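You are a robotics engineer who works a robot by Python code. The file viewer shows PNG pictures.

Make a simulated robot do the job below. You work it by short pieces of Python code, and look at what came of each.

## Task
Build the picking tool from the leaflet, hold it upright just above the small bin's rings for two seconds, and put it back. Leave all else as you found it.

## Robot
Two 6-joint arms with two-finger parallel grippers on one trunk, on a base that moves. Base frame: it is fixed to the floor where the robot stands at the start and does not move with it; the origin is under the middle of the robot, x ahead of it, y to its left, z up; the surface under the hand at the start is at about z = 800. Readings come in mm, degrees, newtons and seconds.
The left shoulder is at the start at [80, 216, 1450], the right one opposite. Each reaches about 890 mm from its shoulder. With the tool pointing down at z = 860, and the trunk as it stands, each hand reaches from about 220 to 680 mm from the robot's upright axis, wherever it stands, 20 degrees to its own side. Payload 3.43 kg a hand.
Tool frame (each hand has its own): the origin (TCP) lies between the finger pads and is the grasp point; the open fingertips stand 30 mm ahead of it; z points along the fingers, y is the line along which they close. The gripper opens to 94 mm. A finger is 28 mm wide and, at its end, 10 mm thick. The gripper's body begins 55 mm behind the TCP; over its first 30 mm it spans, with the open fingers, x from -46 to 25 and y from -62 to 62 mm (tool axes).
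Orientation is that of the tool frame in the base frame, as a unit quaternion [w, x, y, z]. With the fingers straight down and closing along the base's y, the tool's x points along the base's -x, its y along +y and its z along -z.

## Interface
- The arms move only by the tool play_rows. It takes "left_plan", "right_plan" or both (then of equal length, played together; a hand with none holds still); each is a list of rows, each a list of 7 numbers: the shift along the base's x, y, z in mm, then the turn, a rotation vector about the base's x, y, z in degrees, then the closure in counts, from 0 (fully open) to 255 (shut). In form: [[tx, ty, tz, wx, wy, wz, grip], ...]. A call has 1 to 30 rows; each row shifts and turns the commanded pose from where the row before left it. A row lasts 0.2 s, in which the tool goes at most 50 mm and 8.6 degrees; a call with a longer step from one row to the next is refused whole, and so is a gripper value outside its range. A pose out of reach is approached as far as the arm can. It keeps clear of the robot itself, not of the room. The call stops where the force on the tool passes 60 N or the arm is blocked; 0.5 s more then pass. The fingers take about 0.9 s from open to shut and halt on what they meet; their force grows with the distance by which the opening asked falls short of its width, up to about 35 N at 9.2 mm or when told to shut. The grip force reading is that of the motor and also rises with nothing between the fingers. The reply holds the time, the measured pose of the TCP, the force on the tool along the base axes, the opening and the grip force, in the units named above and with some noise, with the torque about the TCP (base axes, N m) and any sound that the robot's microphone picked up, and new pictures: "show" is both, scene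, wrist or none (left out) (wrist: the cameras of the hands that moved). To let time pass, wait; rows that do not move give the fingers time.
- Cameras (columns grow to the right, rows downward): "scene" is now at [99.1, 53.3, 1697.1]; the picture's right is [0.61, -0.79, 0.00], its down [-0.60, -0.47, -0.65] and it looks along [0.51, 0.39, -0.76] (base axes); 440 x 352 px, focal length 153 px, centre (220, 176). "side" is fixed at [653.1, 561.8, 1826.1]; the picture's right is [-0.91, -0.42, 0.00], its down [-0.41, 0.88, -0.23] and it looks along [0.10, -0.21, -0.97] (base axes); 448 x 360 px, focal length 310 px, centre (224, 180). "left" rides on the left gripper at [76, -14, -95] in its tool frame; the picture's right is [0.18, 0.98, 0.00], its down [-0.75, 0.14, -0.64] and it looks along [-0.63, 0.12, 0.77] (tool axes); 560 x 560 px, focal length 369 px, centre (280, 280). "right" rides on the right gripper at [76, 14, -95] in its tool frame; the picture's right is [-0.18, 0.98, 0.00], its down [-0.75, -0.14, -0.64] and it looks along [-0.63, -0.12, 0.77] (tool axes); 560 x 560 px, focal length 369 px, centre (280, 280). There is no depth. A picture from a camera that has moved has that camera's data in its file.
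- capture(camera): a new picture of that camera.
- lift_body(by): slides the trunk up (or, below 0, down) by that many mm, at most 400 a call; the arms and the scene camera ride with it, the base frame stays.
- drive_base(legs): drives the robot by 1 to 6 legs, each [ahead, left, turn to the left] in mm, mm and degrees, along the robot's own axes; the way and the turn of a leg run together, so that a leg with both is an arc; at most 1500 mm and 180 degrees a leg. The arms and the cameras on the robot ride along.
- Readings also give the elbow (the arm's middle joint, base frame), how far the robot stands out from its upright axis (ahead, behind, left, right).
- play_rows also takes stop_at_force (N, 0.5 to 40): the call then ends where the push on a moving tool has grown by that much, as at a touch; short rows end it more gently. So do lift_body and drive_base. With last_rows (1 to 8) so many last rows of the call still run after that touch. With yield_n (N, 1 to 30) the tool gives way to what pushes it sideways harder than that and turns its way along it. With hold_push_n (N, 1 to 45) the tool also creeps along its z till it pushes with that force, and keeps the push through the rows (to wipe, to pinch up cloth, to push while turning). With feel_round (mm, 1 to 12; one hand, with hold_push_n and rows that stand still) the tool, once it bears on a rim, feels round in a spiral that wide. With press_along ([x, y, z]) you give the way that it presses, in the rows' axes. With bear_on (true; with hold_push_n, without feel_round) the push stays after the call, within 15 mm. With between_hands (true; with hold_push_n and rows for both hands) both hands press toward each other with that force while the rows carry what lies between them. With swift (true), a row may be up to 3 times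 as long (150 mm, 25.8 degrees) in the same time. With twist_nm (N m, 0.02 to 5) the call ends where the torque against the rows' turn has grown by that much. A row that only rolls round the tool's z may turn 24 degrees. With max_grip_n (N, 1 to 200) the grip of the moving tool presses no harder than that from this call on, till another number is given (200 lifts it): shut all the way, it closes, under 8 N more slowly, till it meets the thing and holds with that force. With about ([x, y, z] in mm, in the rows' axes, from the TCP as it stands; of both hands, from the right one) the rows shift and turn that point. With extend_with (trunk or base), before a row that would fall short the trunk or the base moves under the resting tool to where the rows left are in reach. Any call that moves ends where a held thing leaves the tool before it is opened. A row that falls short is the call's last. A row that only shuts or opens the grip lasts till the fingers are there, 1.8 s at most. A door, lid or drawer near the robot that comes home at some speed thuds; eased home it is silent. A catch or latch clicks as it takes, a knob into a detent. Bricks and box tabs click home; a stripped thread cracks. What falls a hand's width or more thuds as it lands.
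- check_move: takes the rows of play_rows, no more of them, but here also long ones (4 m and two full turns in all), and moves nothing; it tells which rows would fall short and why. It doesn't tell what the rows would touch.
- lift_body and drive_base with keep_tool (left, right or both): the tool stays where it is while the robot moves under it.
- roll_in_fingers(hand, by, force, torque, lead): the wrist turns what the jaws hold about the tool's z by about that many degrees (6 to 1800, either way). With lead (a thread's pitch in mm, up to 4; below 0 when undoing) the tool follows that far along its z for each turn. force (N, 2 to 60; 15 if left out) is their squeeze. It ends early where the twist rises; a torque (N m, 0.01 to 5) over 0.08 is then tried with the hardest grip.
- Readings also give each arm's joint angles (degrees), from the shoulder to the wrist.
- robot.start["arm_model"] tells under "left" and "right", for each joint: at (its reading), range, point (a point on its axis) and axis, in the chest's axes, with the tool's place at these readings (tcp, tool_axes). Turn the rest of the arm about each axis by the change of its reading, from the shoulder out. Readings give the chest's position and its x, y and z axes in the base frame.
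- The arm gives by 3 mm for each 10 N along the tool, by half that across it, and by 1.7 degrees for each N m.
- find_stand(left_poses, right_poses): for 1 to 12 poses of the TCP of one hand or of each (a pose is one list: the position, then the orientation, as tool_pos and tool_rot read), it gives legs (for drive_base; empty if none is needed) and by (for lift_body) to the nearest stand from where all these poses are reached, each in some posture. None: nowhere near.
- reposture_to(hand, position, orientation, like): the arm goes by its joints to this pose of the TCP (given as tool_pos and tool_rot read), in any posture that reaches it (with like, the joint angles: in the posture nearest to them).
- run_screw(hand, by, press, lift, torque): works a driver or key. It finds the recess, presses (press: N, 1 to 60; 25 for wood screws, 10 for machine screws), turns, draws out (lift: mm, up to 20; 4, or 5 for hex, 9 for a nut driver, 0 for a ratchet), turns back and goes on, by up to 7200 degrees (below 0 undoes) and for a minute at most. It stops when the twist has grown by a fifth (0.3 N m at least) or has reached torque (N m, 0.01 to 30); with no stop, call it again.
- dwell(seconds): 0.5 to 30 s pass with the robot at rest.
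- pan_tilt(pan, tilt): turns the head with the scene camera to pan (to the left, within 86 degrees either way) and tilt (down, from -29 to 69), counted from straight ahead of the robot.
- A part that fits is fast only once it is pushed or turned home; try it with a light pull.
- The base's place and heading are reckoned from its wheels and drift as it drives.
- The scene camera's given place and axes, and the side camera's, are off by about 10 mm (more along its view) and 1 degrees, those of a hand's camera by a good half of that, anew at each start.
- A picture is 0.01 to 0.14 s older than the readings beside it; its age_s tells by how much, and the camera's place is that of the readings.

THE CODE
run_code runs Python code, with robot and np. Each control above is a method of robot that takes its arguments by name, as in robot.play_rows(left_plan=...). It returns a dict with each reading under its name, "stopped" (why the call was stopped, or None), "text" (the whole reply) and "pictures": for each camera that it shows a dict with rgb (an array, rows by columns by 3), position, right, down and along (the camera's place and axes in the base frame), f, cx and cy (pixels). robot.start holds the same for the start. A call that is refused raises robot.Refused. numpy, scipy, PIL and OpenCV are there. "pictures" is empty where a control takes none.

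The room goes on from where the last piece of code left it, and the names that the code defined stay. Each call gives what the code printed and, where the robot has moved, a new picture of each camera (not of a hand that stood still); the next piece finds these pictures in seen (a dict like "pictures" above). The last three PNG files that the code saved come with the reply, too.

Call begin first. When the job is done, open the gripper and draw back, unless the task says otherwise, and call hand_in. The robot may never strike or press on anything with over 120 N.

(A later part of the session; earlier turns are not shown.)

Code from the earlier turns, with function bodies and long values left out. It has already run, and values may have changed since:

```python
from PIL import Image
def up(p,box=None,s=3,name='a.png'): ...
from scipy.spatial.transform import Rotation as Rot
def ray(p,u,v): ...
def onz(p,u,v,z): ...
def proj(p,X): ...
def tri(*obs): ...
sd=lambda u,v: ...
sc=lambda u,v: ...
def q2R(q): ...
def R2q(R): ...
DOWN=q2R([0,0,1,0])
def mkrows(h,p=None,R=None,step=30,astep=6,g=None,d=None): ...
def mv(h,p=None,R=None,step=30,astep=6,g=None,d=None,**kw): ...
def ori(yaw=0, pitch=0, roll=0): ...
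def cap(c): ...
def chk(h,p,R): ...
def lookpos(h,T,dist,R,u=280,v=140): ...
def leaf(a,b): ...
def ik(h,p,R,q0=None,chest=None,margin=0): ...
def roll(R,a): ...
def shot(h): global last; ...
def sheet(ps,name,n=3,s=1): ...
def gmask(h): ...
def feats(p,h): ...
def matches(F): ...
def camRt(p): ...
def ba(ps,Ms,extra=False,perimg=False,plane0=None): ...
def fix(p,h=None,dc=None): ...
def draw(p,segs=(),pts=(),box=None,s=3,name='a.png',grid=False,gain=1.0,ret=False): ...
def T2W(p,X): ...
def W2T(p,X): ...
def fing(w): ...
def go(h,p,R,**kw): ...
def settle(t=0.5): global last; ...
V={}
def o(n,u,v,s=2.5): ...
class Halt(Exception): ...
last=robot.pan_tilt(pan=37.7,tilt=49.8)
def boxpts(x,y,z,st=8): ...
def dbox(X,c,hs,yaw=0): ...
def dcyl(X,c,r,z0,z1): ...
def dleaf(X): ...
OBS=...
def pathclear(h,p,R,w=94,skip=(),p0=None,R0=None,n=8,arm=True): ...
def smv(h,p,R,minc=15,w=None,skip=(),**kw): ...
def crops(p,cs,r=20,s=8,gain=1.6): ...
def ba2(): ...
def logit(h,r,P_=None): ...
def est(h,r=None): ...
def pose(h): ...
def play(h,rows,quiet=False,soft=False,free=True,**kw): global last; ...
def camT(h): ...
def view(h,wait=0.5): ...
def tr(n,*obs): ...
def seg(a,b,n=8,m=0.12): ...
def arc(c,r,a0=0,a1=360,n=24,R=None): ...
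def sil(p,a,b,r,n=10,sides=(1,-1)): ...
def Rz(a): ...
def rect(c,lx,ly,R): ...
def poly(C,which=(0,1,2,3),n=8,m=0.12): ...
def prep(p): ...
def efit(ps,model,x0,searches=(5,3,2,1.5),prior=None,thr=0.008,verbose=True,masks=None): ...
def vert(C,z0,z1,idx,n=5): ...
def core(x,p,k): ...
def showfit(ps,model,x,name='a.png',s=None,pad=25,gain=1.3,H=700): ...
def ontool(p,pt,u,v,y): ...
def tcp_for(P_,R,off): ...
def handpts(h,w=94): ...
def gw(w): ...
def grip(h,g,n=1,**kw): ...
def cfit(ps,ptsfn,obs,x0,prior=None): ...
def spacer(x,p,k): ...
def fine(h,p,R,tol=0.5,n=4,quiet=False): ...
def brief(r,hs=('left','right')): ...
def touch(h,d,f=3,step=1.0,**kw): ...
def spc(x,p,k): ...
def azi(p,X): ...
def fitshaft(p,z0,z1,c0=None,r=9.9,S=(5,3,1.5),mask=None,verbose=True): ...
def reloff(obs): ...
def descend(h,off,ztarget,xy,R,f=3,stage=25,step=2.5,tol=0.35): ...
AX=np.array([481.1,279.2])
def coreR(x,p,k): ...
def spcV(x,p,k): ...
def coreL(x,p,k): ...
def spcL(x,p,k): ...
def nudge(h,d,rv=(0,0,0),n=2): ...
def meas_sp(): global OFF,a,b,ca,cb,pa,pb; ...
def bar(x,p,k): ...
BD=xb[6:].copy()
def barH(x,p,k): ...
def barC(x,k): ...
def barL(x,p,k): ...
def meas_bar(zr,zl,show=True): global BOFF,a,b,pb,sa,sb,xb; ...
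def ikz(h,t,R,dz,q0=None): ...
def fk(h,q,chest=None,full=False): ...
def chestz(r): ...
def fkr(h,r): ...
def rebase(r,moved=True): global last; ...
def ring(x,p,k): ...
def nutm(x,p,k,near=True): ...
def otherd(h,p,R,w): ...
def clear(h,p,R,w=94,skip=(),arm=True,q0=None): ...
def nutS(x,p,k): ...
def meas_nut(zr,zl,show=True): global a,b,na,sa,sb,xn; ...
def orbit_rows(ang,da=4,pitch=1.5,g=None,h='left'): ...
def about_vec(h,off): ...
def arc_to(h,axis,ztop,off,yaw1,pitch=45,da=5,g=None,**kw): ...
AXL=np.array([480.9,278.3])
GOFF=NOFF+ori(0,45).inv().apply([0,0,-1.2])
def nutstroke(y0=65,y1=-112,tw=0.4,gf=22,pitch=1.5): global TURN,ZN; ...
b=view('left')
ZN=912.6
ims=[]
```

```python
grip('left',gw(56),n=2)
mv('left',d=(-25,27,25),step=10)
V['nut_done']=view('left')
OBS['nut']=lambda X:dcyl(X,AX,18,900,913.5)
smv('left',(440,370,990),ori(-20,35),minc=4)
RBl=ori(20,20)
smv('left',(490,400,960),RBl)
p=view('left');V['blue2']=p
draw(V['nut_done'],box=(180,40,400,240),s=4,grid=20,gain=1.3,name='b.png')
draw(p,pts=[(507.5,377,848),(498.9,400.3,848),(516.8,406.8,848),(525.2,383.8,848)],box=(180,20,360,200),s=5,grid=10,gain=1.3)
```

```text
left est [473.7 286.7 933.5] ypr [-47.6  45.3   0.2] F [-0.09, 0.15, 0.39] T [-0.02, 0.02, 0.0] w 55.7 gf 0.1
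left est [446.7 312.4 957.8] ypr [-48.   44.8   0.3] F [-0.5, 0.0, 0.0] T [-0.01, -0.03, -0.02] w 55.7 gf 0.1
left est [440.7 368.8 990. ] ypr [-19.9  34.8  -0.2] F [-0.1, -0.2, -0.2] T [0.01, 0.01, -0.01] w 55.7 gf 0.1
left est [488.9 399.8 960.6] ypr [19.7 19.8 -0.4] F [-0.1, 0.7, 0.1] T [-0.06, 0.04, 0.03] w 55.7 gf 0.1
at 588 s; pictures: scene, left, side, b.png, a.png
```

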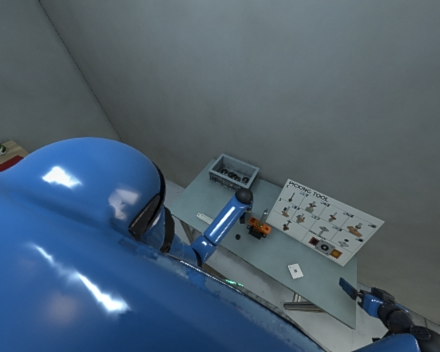

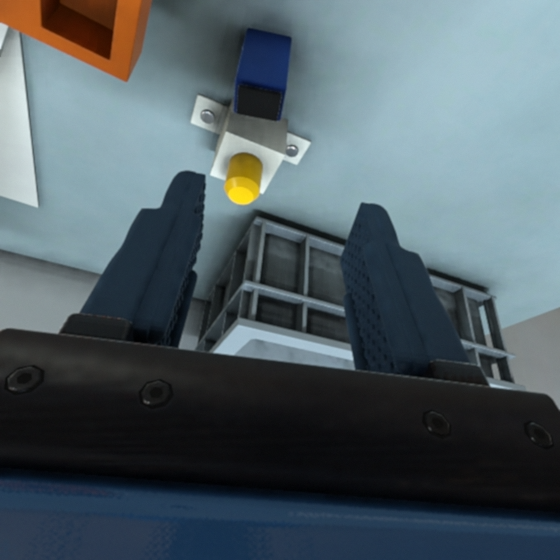

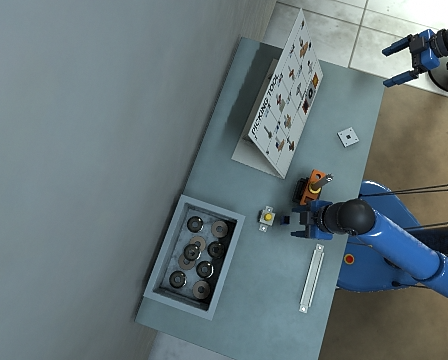

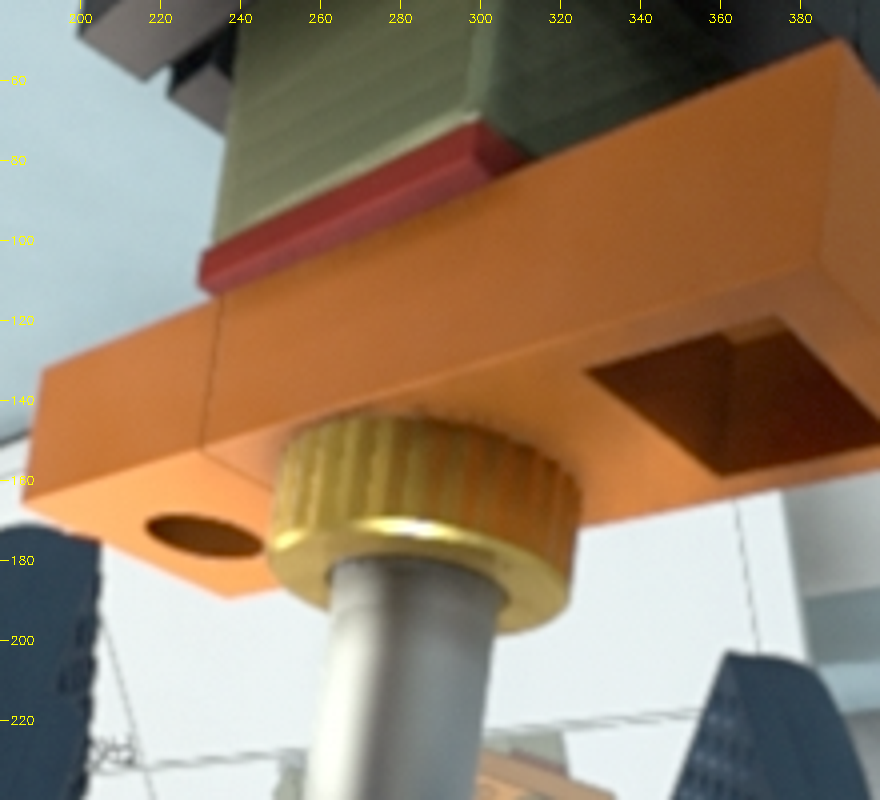

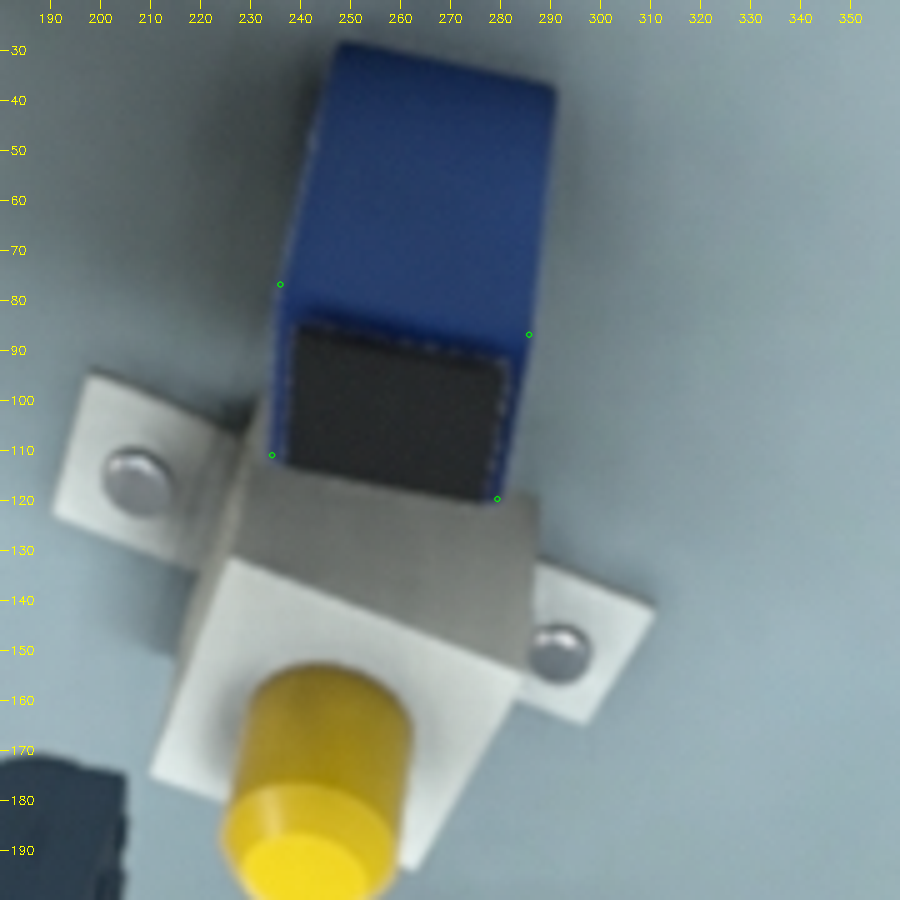

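```python
def blue(x,p,k):
    cx,cy,z,yaw,lx,ly,h=x[:7];c=np.array([cx,cy,z])+(x[7:10] if k else 0);C=rect(c,lx,ly,yaw);B=C-[0,0,h];D=rect(c+[0,0,1],lx-4,ly-4,yaw)
    if k==0: return np.vstack([seg(B[0],C[0],10),seg(B[3],C[3],10),seg(B[3],B[0],6),poly(D,n=5),seg(C[0],C[1],4),seg(C[2],C[3],4)])
    return np.vstack([seg(B[0],C[0],10),seg(B[2],C[2],10),seg(B[3],B[0],6),seg(B[2],B[3],4),poly(D,n=5),seg(C[0],C[1],4),seg(C[1],C[2],4)])
ps=[V['blue2'],V['blue1']]
xu=efit(ps,blue,np.r_[512.6,392,847.5,20,19.4,25.6,48,0,0,0],searches=(3,2,1.5),prior=[9,9,9,9,1,1,3,1,1,.7])
showfit(ps,blue,xu,H=800)
BLU=xu[:3].copy()
for pitch in (15,20,25):
  for ov in (16,20):
    R=ori(xu[3],pitch);t=tcp_for(BLU-[0,0,ov]-Rz(xu[3]).apply([6,0,0]),R,(14,0,30));off=R.inv().apply(BLU-t)
    R2=ori(-84,pitch);t2=tcp_for((476.6,319,900+33),R2,off)
    print(pitch,ov,off,clear('left',t,R,40,skip=[('fing','blue')])[:3],clear('left',t2,R2,34)[:3],ik('left',t2+[0,0,35],R2,q0=[0,0,0,90,30,-90,-80]))
```

```text
fit [515.02 393.07 845.97  19.86  20.49  25.23  49.61   0.14  -1.66  -3.41] med 0.18 n 122
15 16 [ 4.06 -0.   16.1 ] [(9.2, 'body', 'bar'), (10.8, 'fing', 'lamp'), (14.6, 'fing', 'bar')] [(0.6, 'body', 'shaft'), (13.0, 'fing', 'nut'), (15.3, 'fing', 'shaft')] (array([  -5.22,    7.52,    0.  ,  104.79,   15.54, -108.65,  -73.18]), 1.2116609694058775e-11)
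15 20 [ 3.03 -0.   12.23] [(5.2, 'body', 'bar'), (10.8, 'fing', 'lamp'), (13.5, 'fing', 'bar')] [(0.6, 'body', 'shaft'), (9.9, 'fing', 'nut'), (13.0, 'fing', 'bar')] (array([  -5.22,    7.35,    0.  ,  104.26,   15.48, -107.98,  -73.38]), 8.609588434840703e-12)
20 16 [ 2.89 -0.   17.02] [(6.1, 'body', 'bar'), (9.6, 'fing', 'bar'), (11.4, 'fing', 'lamp')] [(9.4, 'body', 'shaft'), (15.3, 'fing', 'nut'), (15.8, 'fing', 'shaft')] (array([  -2.34,    6.79,    0.  ,  104.78,   20.77, -107.39,  -74.53]), 2.812214582050299e-13)
20 20 [ 1.52 -0.   13.26] [(2.1, 'body', 'bar'), (9.0, 'fing', 'bar'), (11.4, 'fing', 'lamp')] [(9.4, 'body', 'shaft'), (12.0, 'fing', 'nut'), (13.0, 'fing', 'bar')] (array([  -2.34,    6.63,    0.  ,  104.24,   20.69, -106.74,  -74.79]), 2.733660376731223e-13)
25 16 [ 1.8  -0.   18.03] [(2.4, 'body', 'bar'), (7.2, 'fing', 'bar'), (12.3, 'fing', 'lamp')] [(16.6, 'fing', 'shaft'), (17.0, 'fing', 'bar'), (17.6, 'fing', 'nut')] (array([   0.51,    6.16,    0.  ,  104.32,   25.98, -106.18,  -76.08]), 2.963796665448202e-13)
25 20 [ 0.11 -0.   14.41] [(-1.6, 'body', 'bar'), (7.0, 'fing', 'bar'), (12.3, 'fing', 'lamp')] [(13.0, 'fing', 'bar'), (14.2, 'fing', 'nut'), (16.6, 'fing', 'shaft')] (array([   0.51,    6.02,    0.  ,  103.77,   25.89, -105.55,  -76.4 ]), 1.8309730217972664e-13)
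at 588 s; pictures: a.png
```

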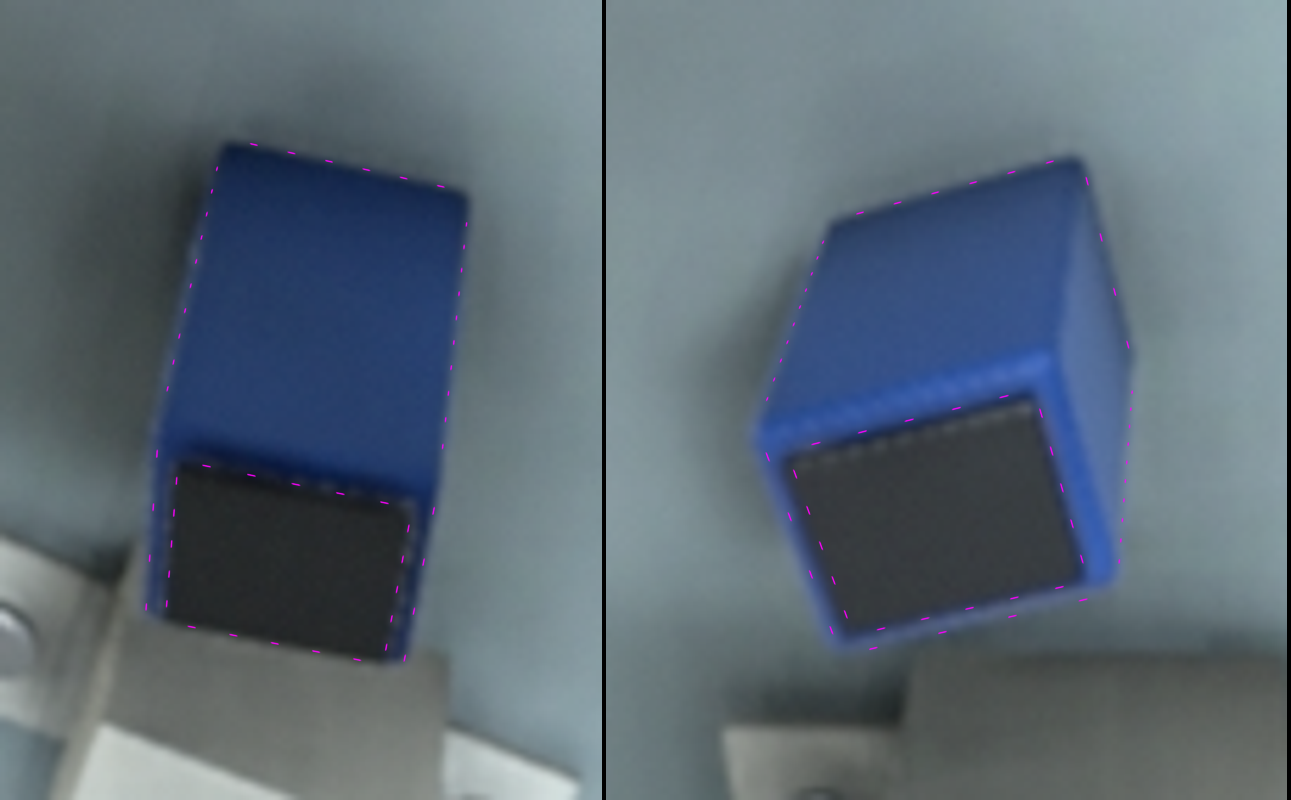

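```python
grip('left',gw(42),n=2)
RBl=ori(20,20)
BLU=np.array([514.3,392.7,847.5])
t=tcp_for(BLU-[0,0,16]-Rz(20).apply([5.5,0,0]),RBl,(14,0,30));print(t)
smv('left',t+[0,0,35],RBl,minc=10,step=12);fine('left',t+[0,0,30],RBl,tol=0.8)
p=view('left')
xu1=efit([p],blue,np.r_[BLU,20,19.5,26,48,0,0,0],searches=(4,2,1.5),prior=[3,3,1,9,.5,.3,1,1,1,1]);showfit([p],blue,xu1,H=700,pad=50)
```

```text
left est [489.  399.7 960.1] ypr [19.7 19.8 -0.3] F [0.08, -0.04, -0.3] T [0.02, 0.04, -0.03] w 41.8 gf 0.0
[511.85 391.81 864.48]
left est [510.2 392.8 898.6] ypr [20.1 19.6 -0.1] F [0.7, -0.8, -0.6] T [0.01, -0.02, -0.03] w 41.8 gf 0.1
left est [511.8 392.1 894.3] ypr [20.  19.8 -0.2] F [0.4, -0.3, 0.0] T [-0.01, -0.03, -0.01] w 41.8 gf 0.0
fit [514.98 392.55 847.53  20.8   21.69  25.08  48.25   0.     0.     0.  ] med 0.17 n 64
at 593 s; pictures: scene, left, side, a.png
```

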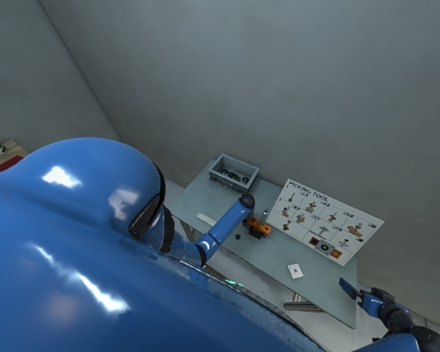

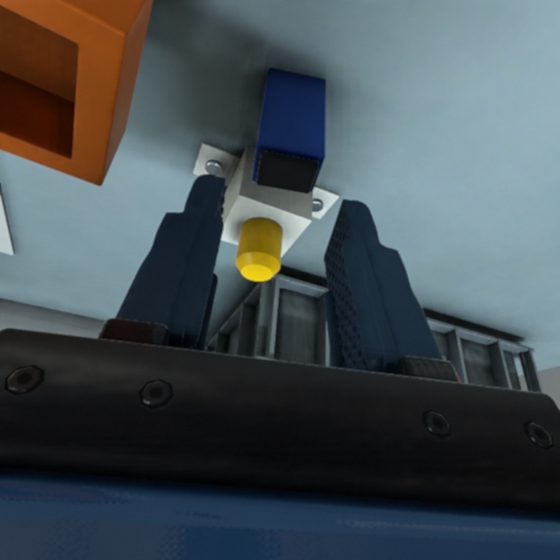

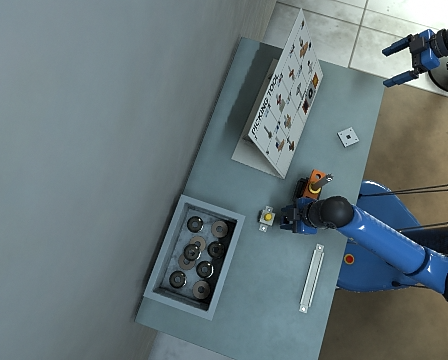

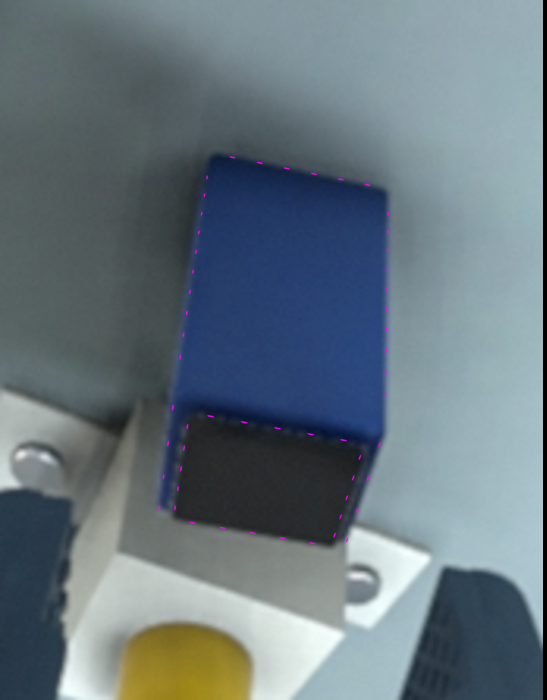

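```python
r=touch('left',(0.2,-0.4,-30),f=3,step=1.5)
if not r['stopped']:
    fine('left',t+[0,-0.3,0],RBl,tol=0.6,n=2)
    grip('left',255,n=2,max_grip_n=25);settle();brief(last,('left',))
    UO0=est('left')[1].inv().apply(BLU-est('left')[0]);print(UO0)
    touch('left',(0,0,20),f=5,step=2)
    mv('left',d=(0,8,70),step=12)
p=view('left');brief(last,('left',))
draw(p,box=(180,20,380,260),s=4,grid=10,gain=1.5)
```

```text
left est [512.5 391.3 866.2] ypr [20.  19.8 -0.2] F [-0.8, 1.0, -0.2] T [-0.01, -0.03, 0.04] w 41.8 gf 0.0
left est [512.8 391.  864.4] ypr [20.1 20.2 -0.1] F [-0.5, 0.2, -0.1] T [-0.02, 0.01, -0.02] w 41.8 gf 0.0
left est [513.5 391.  865.1] ypr [20.1 20.2 -0.1] F [-0.17, -0.05, 0.83] T [0.0, 0.01, 0.0] w 25.1 gf 22.7
left est [513.5 391.  865.1] ypr [20.1 20.2 -0.1] F [0.08, -0.05, 0.99] T [0.02, 0.02, -0.03] w 25.1 gf 22.4
[ 4.8   1.36 16.97]
left est [511.8 391.3 884.2] ypr [20.1 20.2 -0.1] F [-0.5, 0.3, -1.2] T [-0.01, 0.03, 0.03] w 25.1 gf 22.7
left est [513.  399.  954.3] ypr [20.1 20.2 -0.1] F [-0.4, -0.1, -0.1] T [-0.01, 0.0, 0.01] w 25.1 gf 22.6
left est [513.  398.9 954.3] ypr [20.1 20.2 -0.1] F [-0.12, -0.06, -0.44] T [0.0, -0.01, 0.0] w 25.1 gf 22.9
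at 605 s; pictures: scene, left, side, a.png
```

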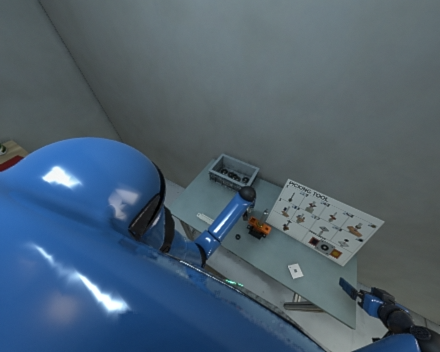

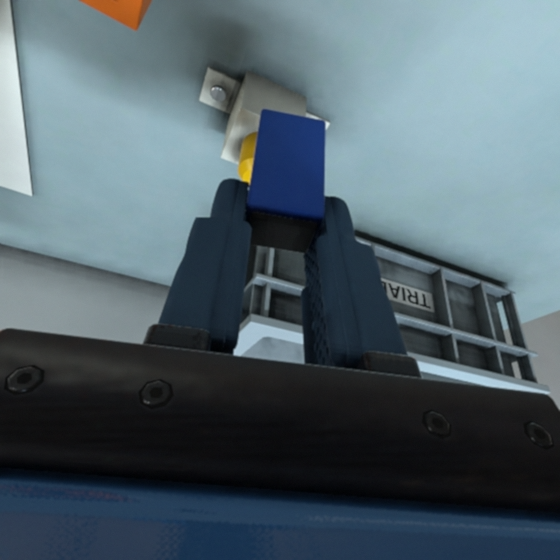

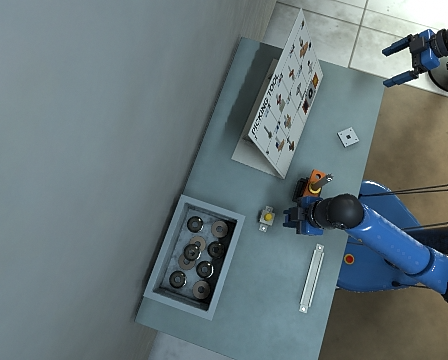

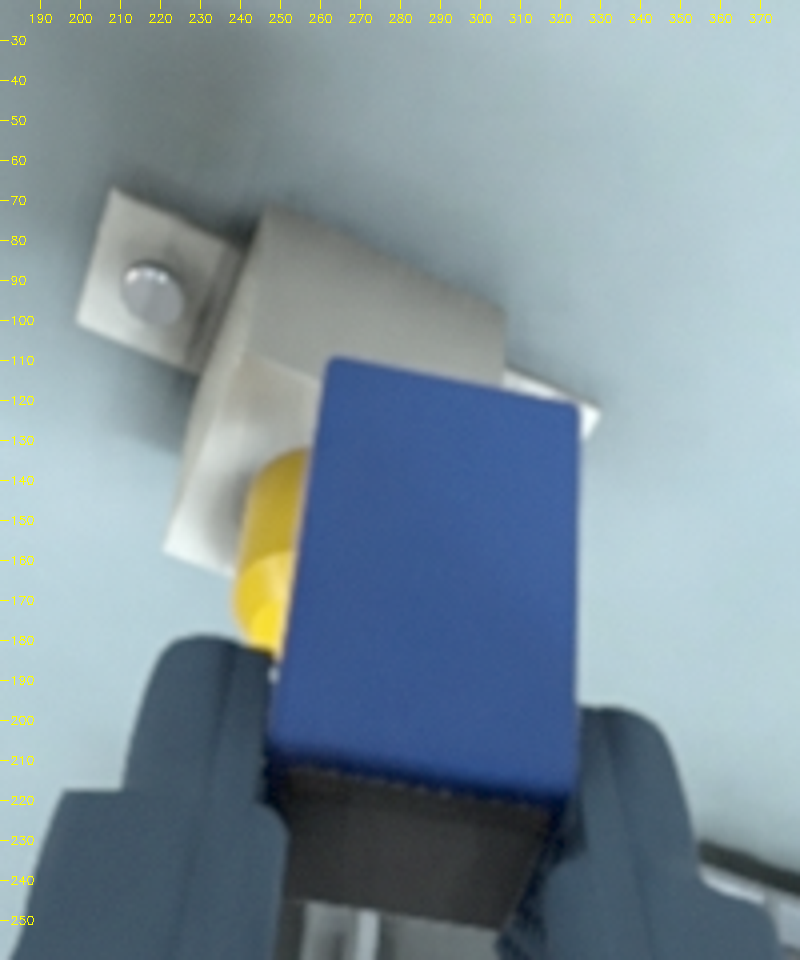

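```python
UOFF=np.array([4.8,0,17.0]);OBS.pop('blue')
RU=ori(-84.3,20.2)
PK=np.r_[AXL+41.1*np.array([np.cos(np.radians(95.8)),np.sin(np.radians(95.8))]),900];print(PK)
smv('left',(500,400,985),RU)
t=tcp_for(PK+[0,0,48+14],RU,UOFF)
smv('left',t,RU,minc=6,step=15);fine('left',t,RU,tol=0.7)
for yaw in (15,25,35,45):
  for pit in (45,55):
    RR=ori(yaw,pit);tr_=lookpos('right',PK+[0,0,15],235,RR,280,190)
    print(yaw,pit,tr_,clear('right',tr_,RR)[:2],robot.check_move(right_plan=mkrows('right',tr_,RR,45,8))['text'][:150])
```

```text
[476.75 319.19 900.  ]
left est [500.4 400.4 985.7] ypr [-84.9  20.2   0.3] F [0.3, -0.3, -1.1] T [0.02, 0.0, 0.0] w 25.1 gf 22.4
left est [476.6 319.8 980.1] ypr [-84.7  20.2   0.4] F [1.0, 0.0, -1.2] T [0.01, 0.02, -0.04] w 25.1 gf 23.3
left est [476.4 321.9 979.5] ypr [-84.7  20.1   0.1] F [0.1, -0.3, -0.6] T [-0.01, -0.04, 0.02] w 24.8 gf 22.6
15 45 [378.52 298.62 978.7 ] [(44.1, 'hand', 'other hand'), (53.0, 'fing', 'shaft')] right hand would fall short: row 10 (row 10: the arm would meet the robot's body; short by 8.0 mm and 0.0 degrees; no clear posture reaches the last p
15 55 [369.31 296.15 960.33] [(54.2, 'hand', 'other hand'), (61.0, 'fing', 'shaft')] right hand would fall short: row 10 (row 10: the arm would meet the robot's body; short by 23.0 mm and 1.0 degrees; no clear posture reaches the last 
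25 45 [383.59 281.87 978.7 ] [(46.2, 'fing', 'shaft'), (46.9, 'hand', 'other hand')] every row is in reach
25 55 [374.94 277.84 960.33] [(54.3, 'fing', 'shaft'), (54.3, 'hand', 'other hand')] every row is in reach
35 45 [391.48 266.26 978.7 ] [(40.1, 'fing', 'shaft'), (50.5, 'hand', 'other hand')] every row is in reach
35 55 [383.67 260.79 960.33] [(48.1, 'fing', 'shaft'), (49.2, 'fing', 'bar')] every row is in reach
45 45 [401.97 252.26 978.7 ] [(35.0, 'fing', 'shaft'), (50.8, 'fing', 'bar')] every row is in reach
45 55 [395.22 245.52 960.33] [(38.1, 'fing', 'bar'), (42.9, 'fing', 'shaft')] every row is in reach
at 613 s; pictures: scene, left, side
```

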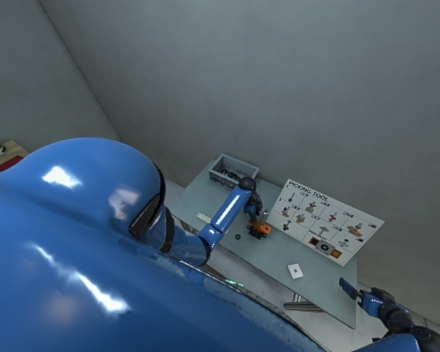

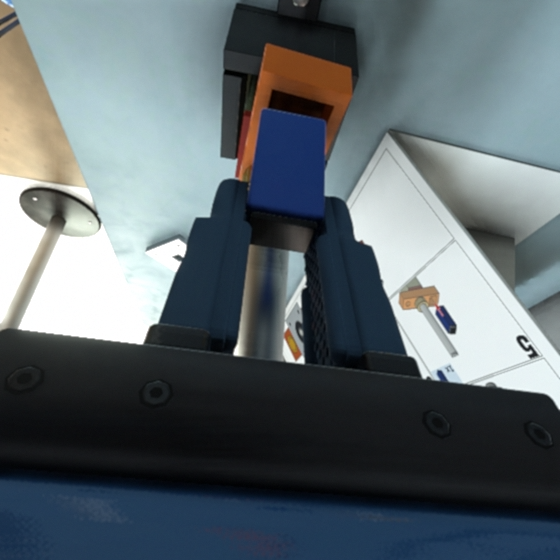

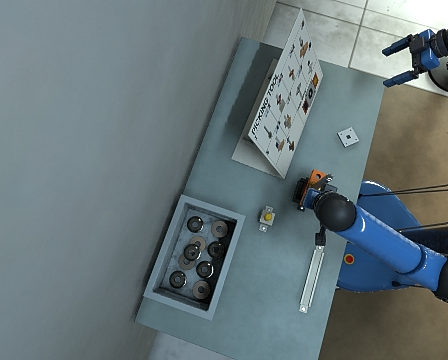

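```python
RR=ori(28,45);tr_=lookpos('right',PK+[0,0,15],235,RR,280,190)
smv('right',(385,130,1000),ori(40,40));smv('right',tr_,RR)
a=view('right');b=view('left',0)
draw(a,box=(170,110,340,280),s=5.5,grid=10,gain=1.4);draw(b,box=(220,20,380,180),s=6,grid=10,gain=1.5,name='b.png')
```

```text
right est [ 386.9  129.5 1002. ] ypr [40.1 40.1 -0.1] F [0.1, 0.1, 0.0] T [0.0, -0.02, -0.02] w 93.5 gf 0.0
right est [386.1 275.3 979.7] ypr [27.9 45.1  0.5] F [-1.0, -0.5, -0.3] T [-0.02, 0.01, -0.01] w 93.5 gf 0.1
at 618 s; pictures: scene, right, side, a.png, b.png
```

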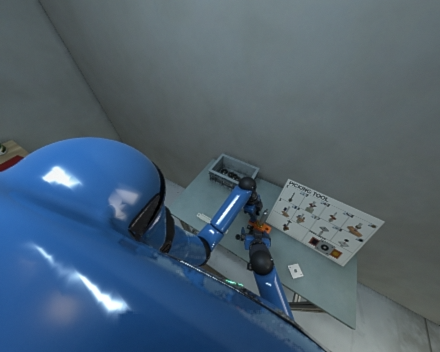

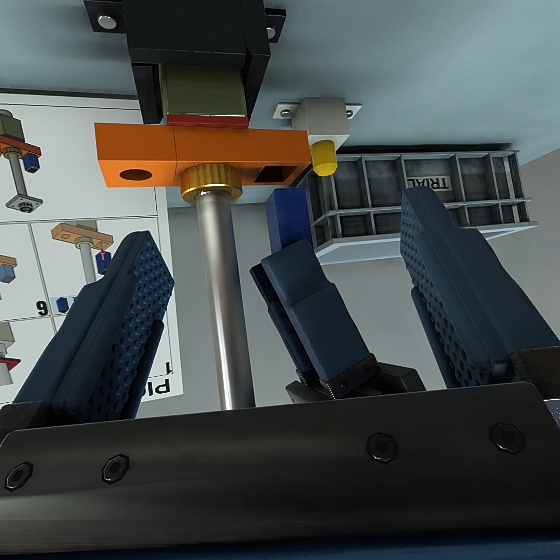

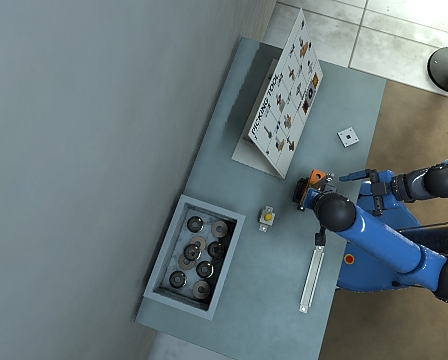

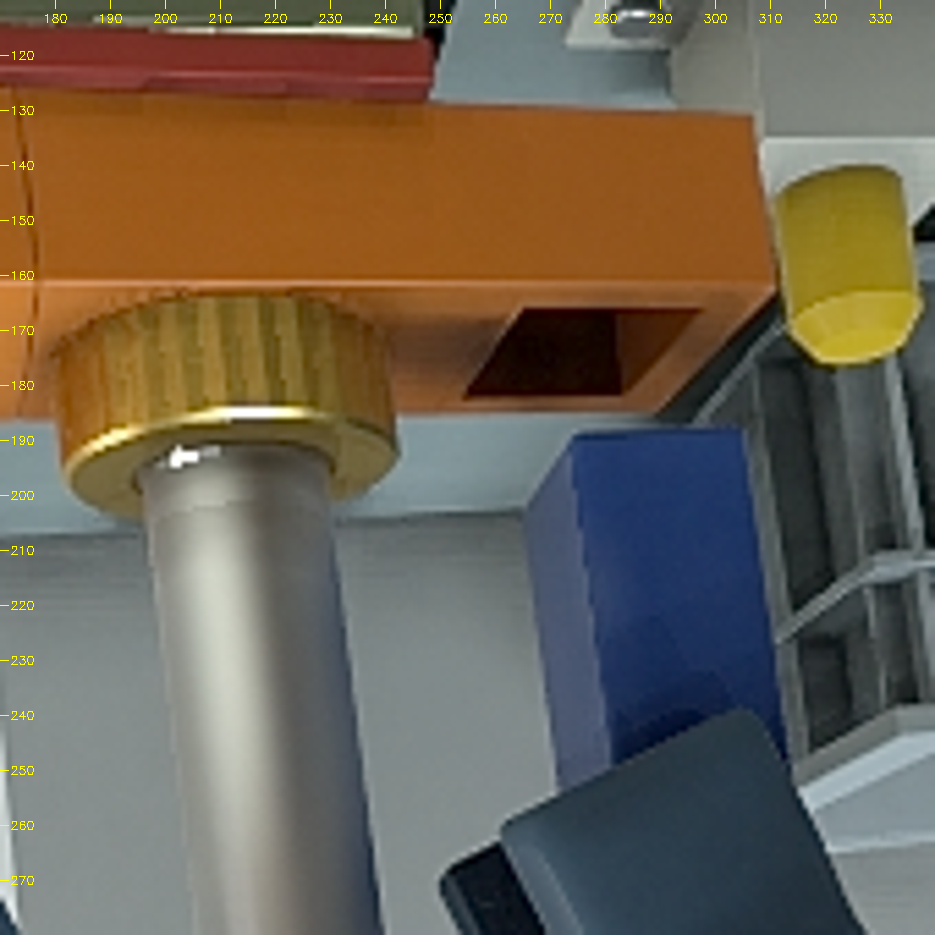

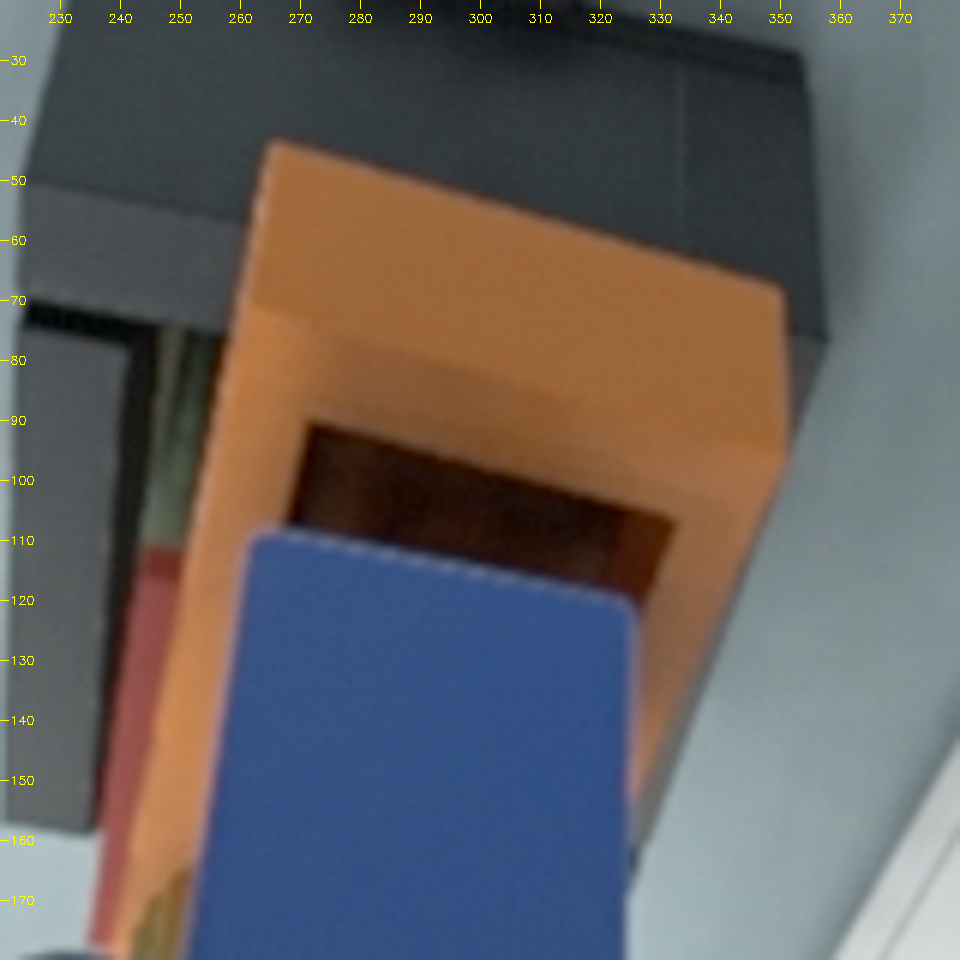

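```python
def barP(x,p,k):
    # x: pocket centre(3), yaw
    R=Rz(x[3]);ex=R.apply([1,0,0]);pk=np.array(x[:3]);c=pk-ex*BD[3];C=rect(c,BD[0]+.3,38,R);B=C-[0,0,19.9];K=rect(pk,BD[4],BD[5],R)
    if p['h']=='right':
        return np.vstack([poly(K,n=6),seg(B[2],B[2]+(B[3]-B[2])*.25,5),seg(B[3],B[3]+(B[2]-B[3])*.3,5),seg(C[2],C[3],14),seg(B[2],C[2],5),seg(B[3],C[3],5),seg(C[1],C[2],5),seg(C[1],C[1]+(C[0]-C[1])*.33,6),seg(C[0],C[0]+(C[1]-C[0])*.33,6),arc(c-ex*BD[6],8.5,n=12)])
    return np.vstack([seg(K[1],K[2],10),seg(K[1],K[1]+(K[0]-K[1])*.3,4),seg(K[2],K[2]+(K[3]-K[2])*.3,4),seg(B[1],B[2],10),seg(B[1],C[1],5),seg(B[2],C[2],5),seg(C[1],C[1]+(C[0]-C[1])*.25,8),seg(C[2],C[2]+(C[3]-C[2])*.35,8)])
def pkC(x,k): return rect(x[:3],BD[4],BD[5],x[3])
x0=cfit([a],pkC,[{3:(265,166),2:(297.5,166),1:(283,182),0:(254.5,182.3)}],np.r_[PK,93],prior=[3,3,1,30])
pka=efit([a],barP,x0,searches=(3,2,1.5),prior=[9,9,9,9])
pkb=efit([b],barP,pka,searches=(5,3,2,1.5),prior=[9,9,2,9])
def blk(x,p,k):
    # x: bottom centre, yaw(bar-like), pitch, roll
    R=Rot.from_euler('ZYX',x[3:6],degrees=True);B=rect(x[:3],19.4,25.6,R);C=B+R.apply([0,0,48])
    if p['h']=='right': return np.vstack([seg(B[0],B[0]+(C[0]-B[0])*.6,8),seg(B[3],B[3]+(C[3]-B[3])*.6,8),seg(B[2],B[2]+(C[2]-B[2])*.6,8),seg(B[2],B[3],8),seg(B[3],B[0],5)])
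    return np.vstack([seg(B[1],B[2],10),seg(B[1],B[1]+(C[1]-B[1])*.7,10),seg(B[2],B[2]+(C[2]-B[2])*.7,10),seg(C[1],C[2],8)])
u0=np.r_[T2W(b,UOFF)-[0,0,48],95.3,0,0]
ua=efit([a],blk,u0,searches=(4,2,1.5),prior=[2,2,2,2,2,.3]);ub=efit([b],blk,u0,searches=(4,2,1.5),prior=[2,2,2,2,.5,1])
showfit([a],lambda x,p,k:np.vstack([barP(pka,p,k),blk(ua,p,k)]),0,H=900,pad=10)
showfit([b],lambda x,p,k:np.vstack([barP(pkb,p,k),blk(ub,p,k)]),0,H=900,pad=10,name='b.png')
print(reloff([(a,ua,pka),(b,ub,pkb)]))
```

```text
cfit [480.13 319.49 900.66  92.56] rms 0.47
fit [482.92 320.62 899.57  91.42] med 0.22 n 91
fit [484.84 317.97 897.73  91.47] med 0.29 n 45
fit [477.61 322.58 915.07  97.1   -0.16  -0.02] med 0.2 n 43
fit [476.86 320.83 911.16  95.04  -4.41   0.06] med 0.14 n 44
laterals [ 3.93 -7.15]
[-7.77  1.01]
at 618 s; pictures: a.png, b.png
```

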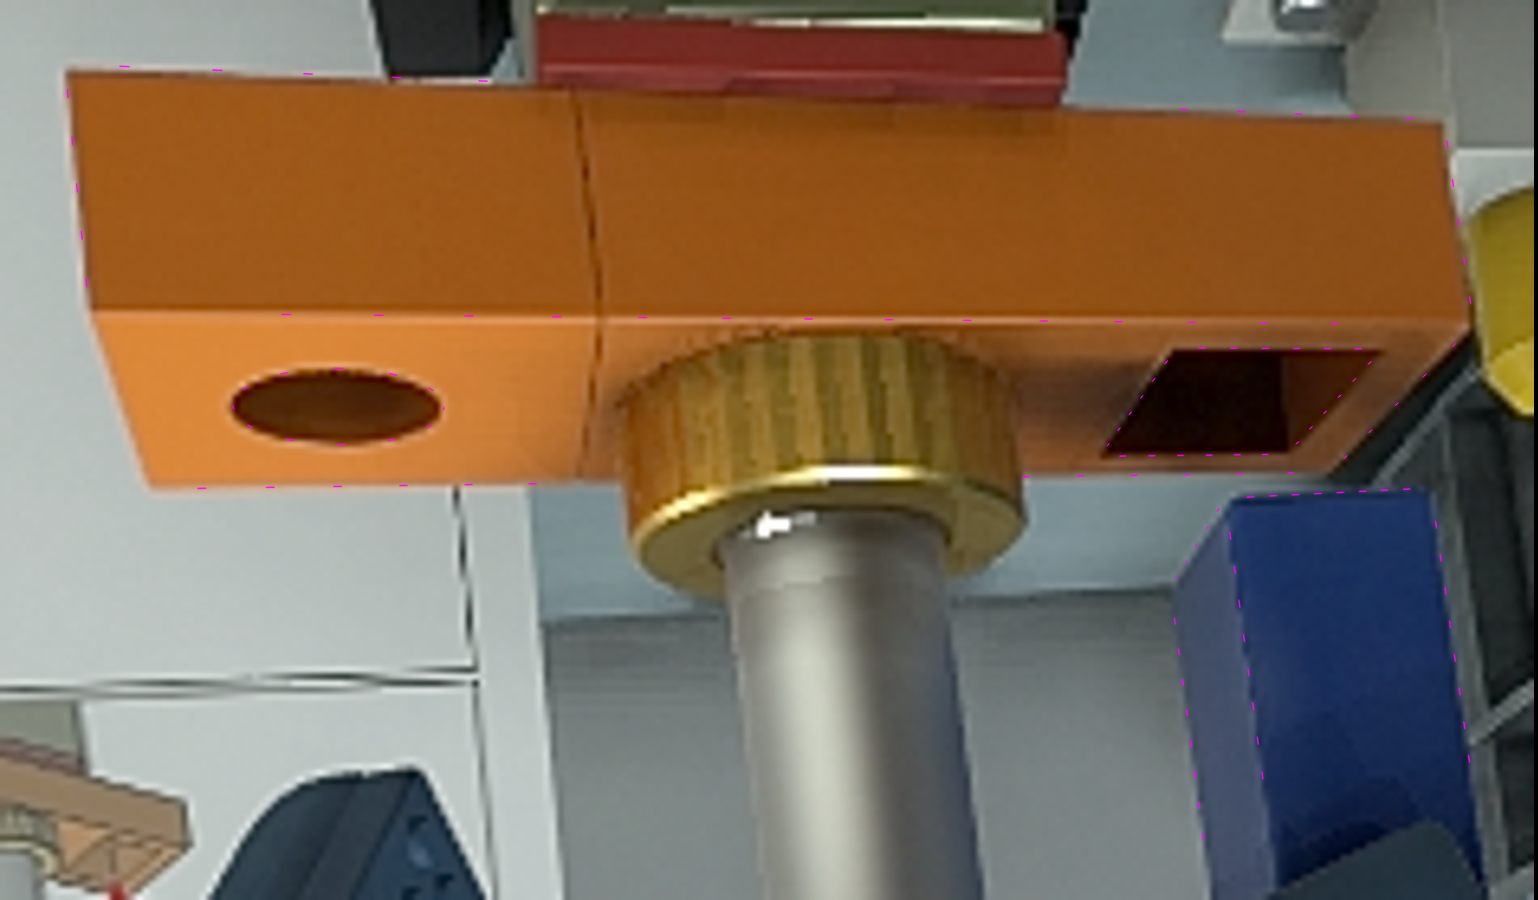

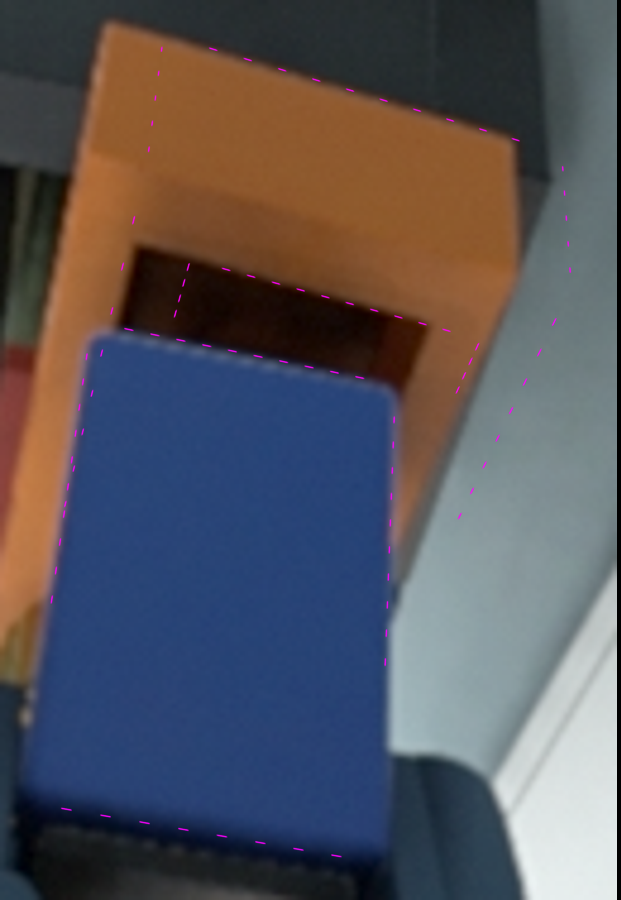

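```python
RU=ori(-88.8,20.2);PK=np.array([479.8,319.3,900])
fine('left',tcp_for(PK+[0,0,48+6],RU,UOFF),RU,tol=0.6)
pkb=np.r_[PK,91.4]
def meas_blue(show=True):
    global a,b,pka,pkb,ua,ub
    a=view('right');b=view('left',0)
    pka=efit([a],barP,pka,searches=(2,1.5),prior=[9,9,9,9],verbose=False)
    pkb=efit([b],barP,pkb,searches=(5,3,2,1.5),prior=[3,1,1,3],verbose=False)
    y=(q2R(b['tq'])*DOWN.inv()).as_euler('ZYX',degrees=True)[0]+180
    u0=np.r_[T2W(b,UOFF)-[0,0,48],y,0,0]
    ua=efit([a],blk,u0+[1,1,1,0,0,0],searches=(4,2,1.5),prior=[1,1,2,1,2,.3],verbose=False);ub=efit([b],blk,u0,searches=(4,2,1.5),prior=[2,1,1,1,.1,1],verbose=False)
    e=reloff([(a,ua,pka),(b,ub,pkb)]);print('off',e,'pka',pka,'ua',ua,'pkb',pkb,'ub',ub)
    if show:
        showfit([a],lambda x,p,k:np.vstack([barP(pka,p,k)[:24],blk(ua,p,k)]),0,H=900,pad=10)
        showfit([b],lambda x,p,k:np.vstack([barP(pkb,p,k),blk(ub,p,k)]),0,H=900,pad=10,name='b.png')
    return e
e=meas_blue()
```

```text
left est [479.4 320.8 971.5] ypr [-88.6  20.2  -0.2] F [0.1, 0.4, -0.7] T [-0.01, 0.01, 0.0] w 24.8 gf 23.1
laterals [ 2.33 -1.1 ]
off [-1.41  1.94] pka [483.69 320.8  899.77  91.29] ua [480.43 321.95 906.94  93.49  -0.36  -0.01] pkb [480.09 318.66 899.56  91.83] ub [478.81 319.83 906.56  87.34  -0.03   0.09]
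at 621 s; pictures: scene, left, side, a.png, b.png
```

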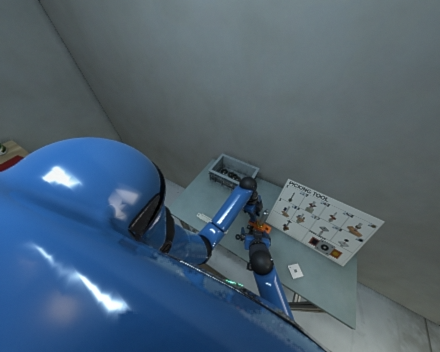

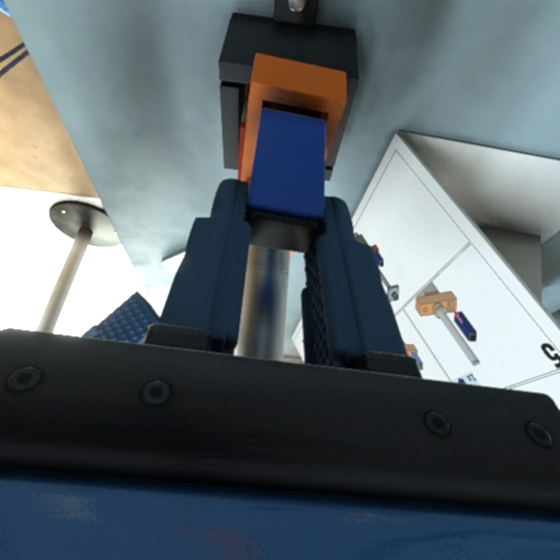

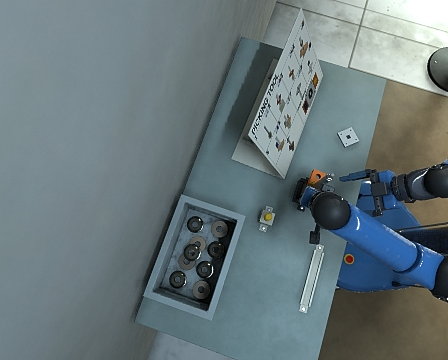

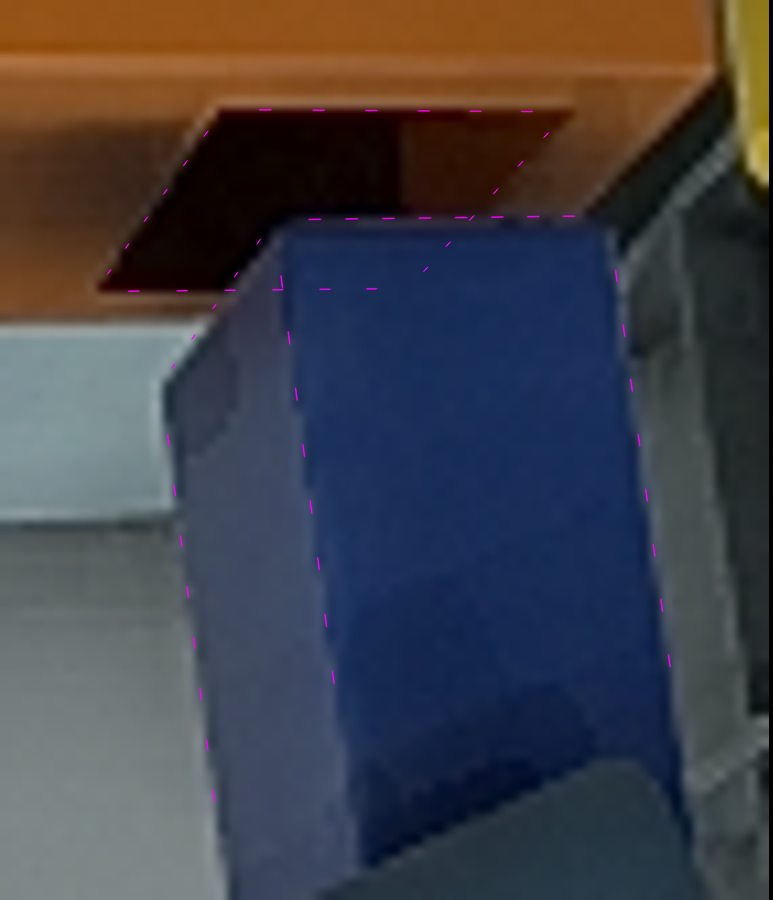

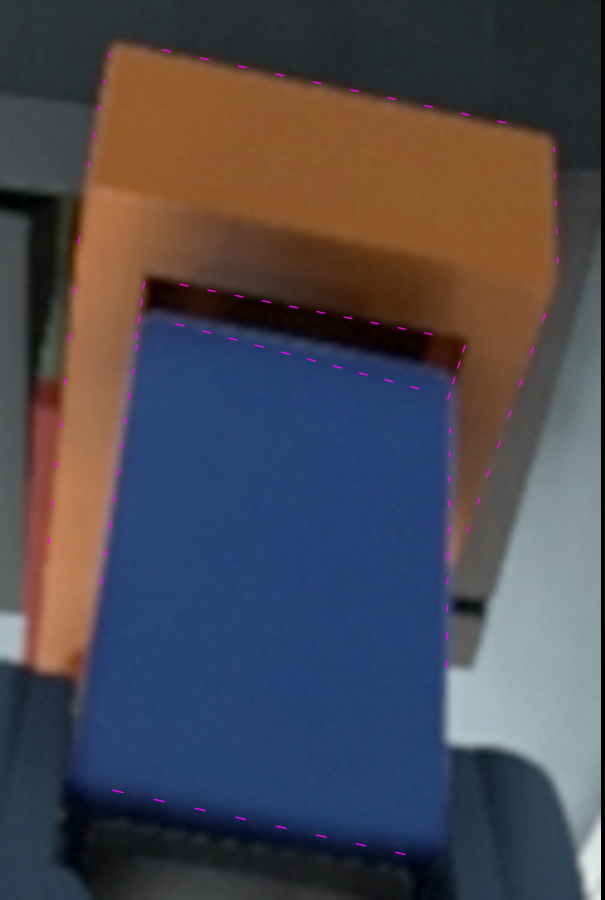

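```python
def blk(x,p,k):
    R=Rot.from_euler('ZYX',x[3:6],degrees=True);B=rect(x[:3],19.4,25.8,R);C=B+R.apply([0,0,48])
    if p['h']=='right': return np.vstack([seg(B[0],B[0]+(C[0]-B[0])*.6,8),seg(B[3],B[3]+(C[3]-B[3])*.6,8),seg(B[2],B[2]+(C[2]-B[2])*.6,8)])
    return np.vstack([seg(B[1],B[1]+(C[1]-B[1])*.6,10),seg(B[2],B[2]+(C[2]-B[2])*.6,10)])
nudge('left',(1.2,-1.9,-4))
e=meas_blue()
```

```text
laterals [-0.67  0.  ]
off [ 0.1  -0.68] pka [483.68 320.6  899.76  91.49] ua [481.02 318.79 902.52  93.85   0.32   0.  ] pkb [479.53 319.06 898.9   91.73] ub [479.78 317.32 901.52  91.35  -0.     0.17]
at 622 s; pictures: scene, left, side, a.png, b.png
```

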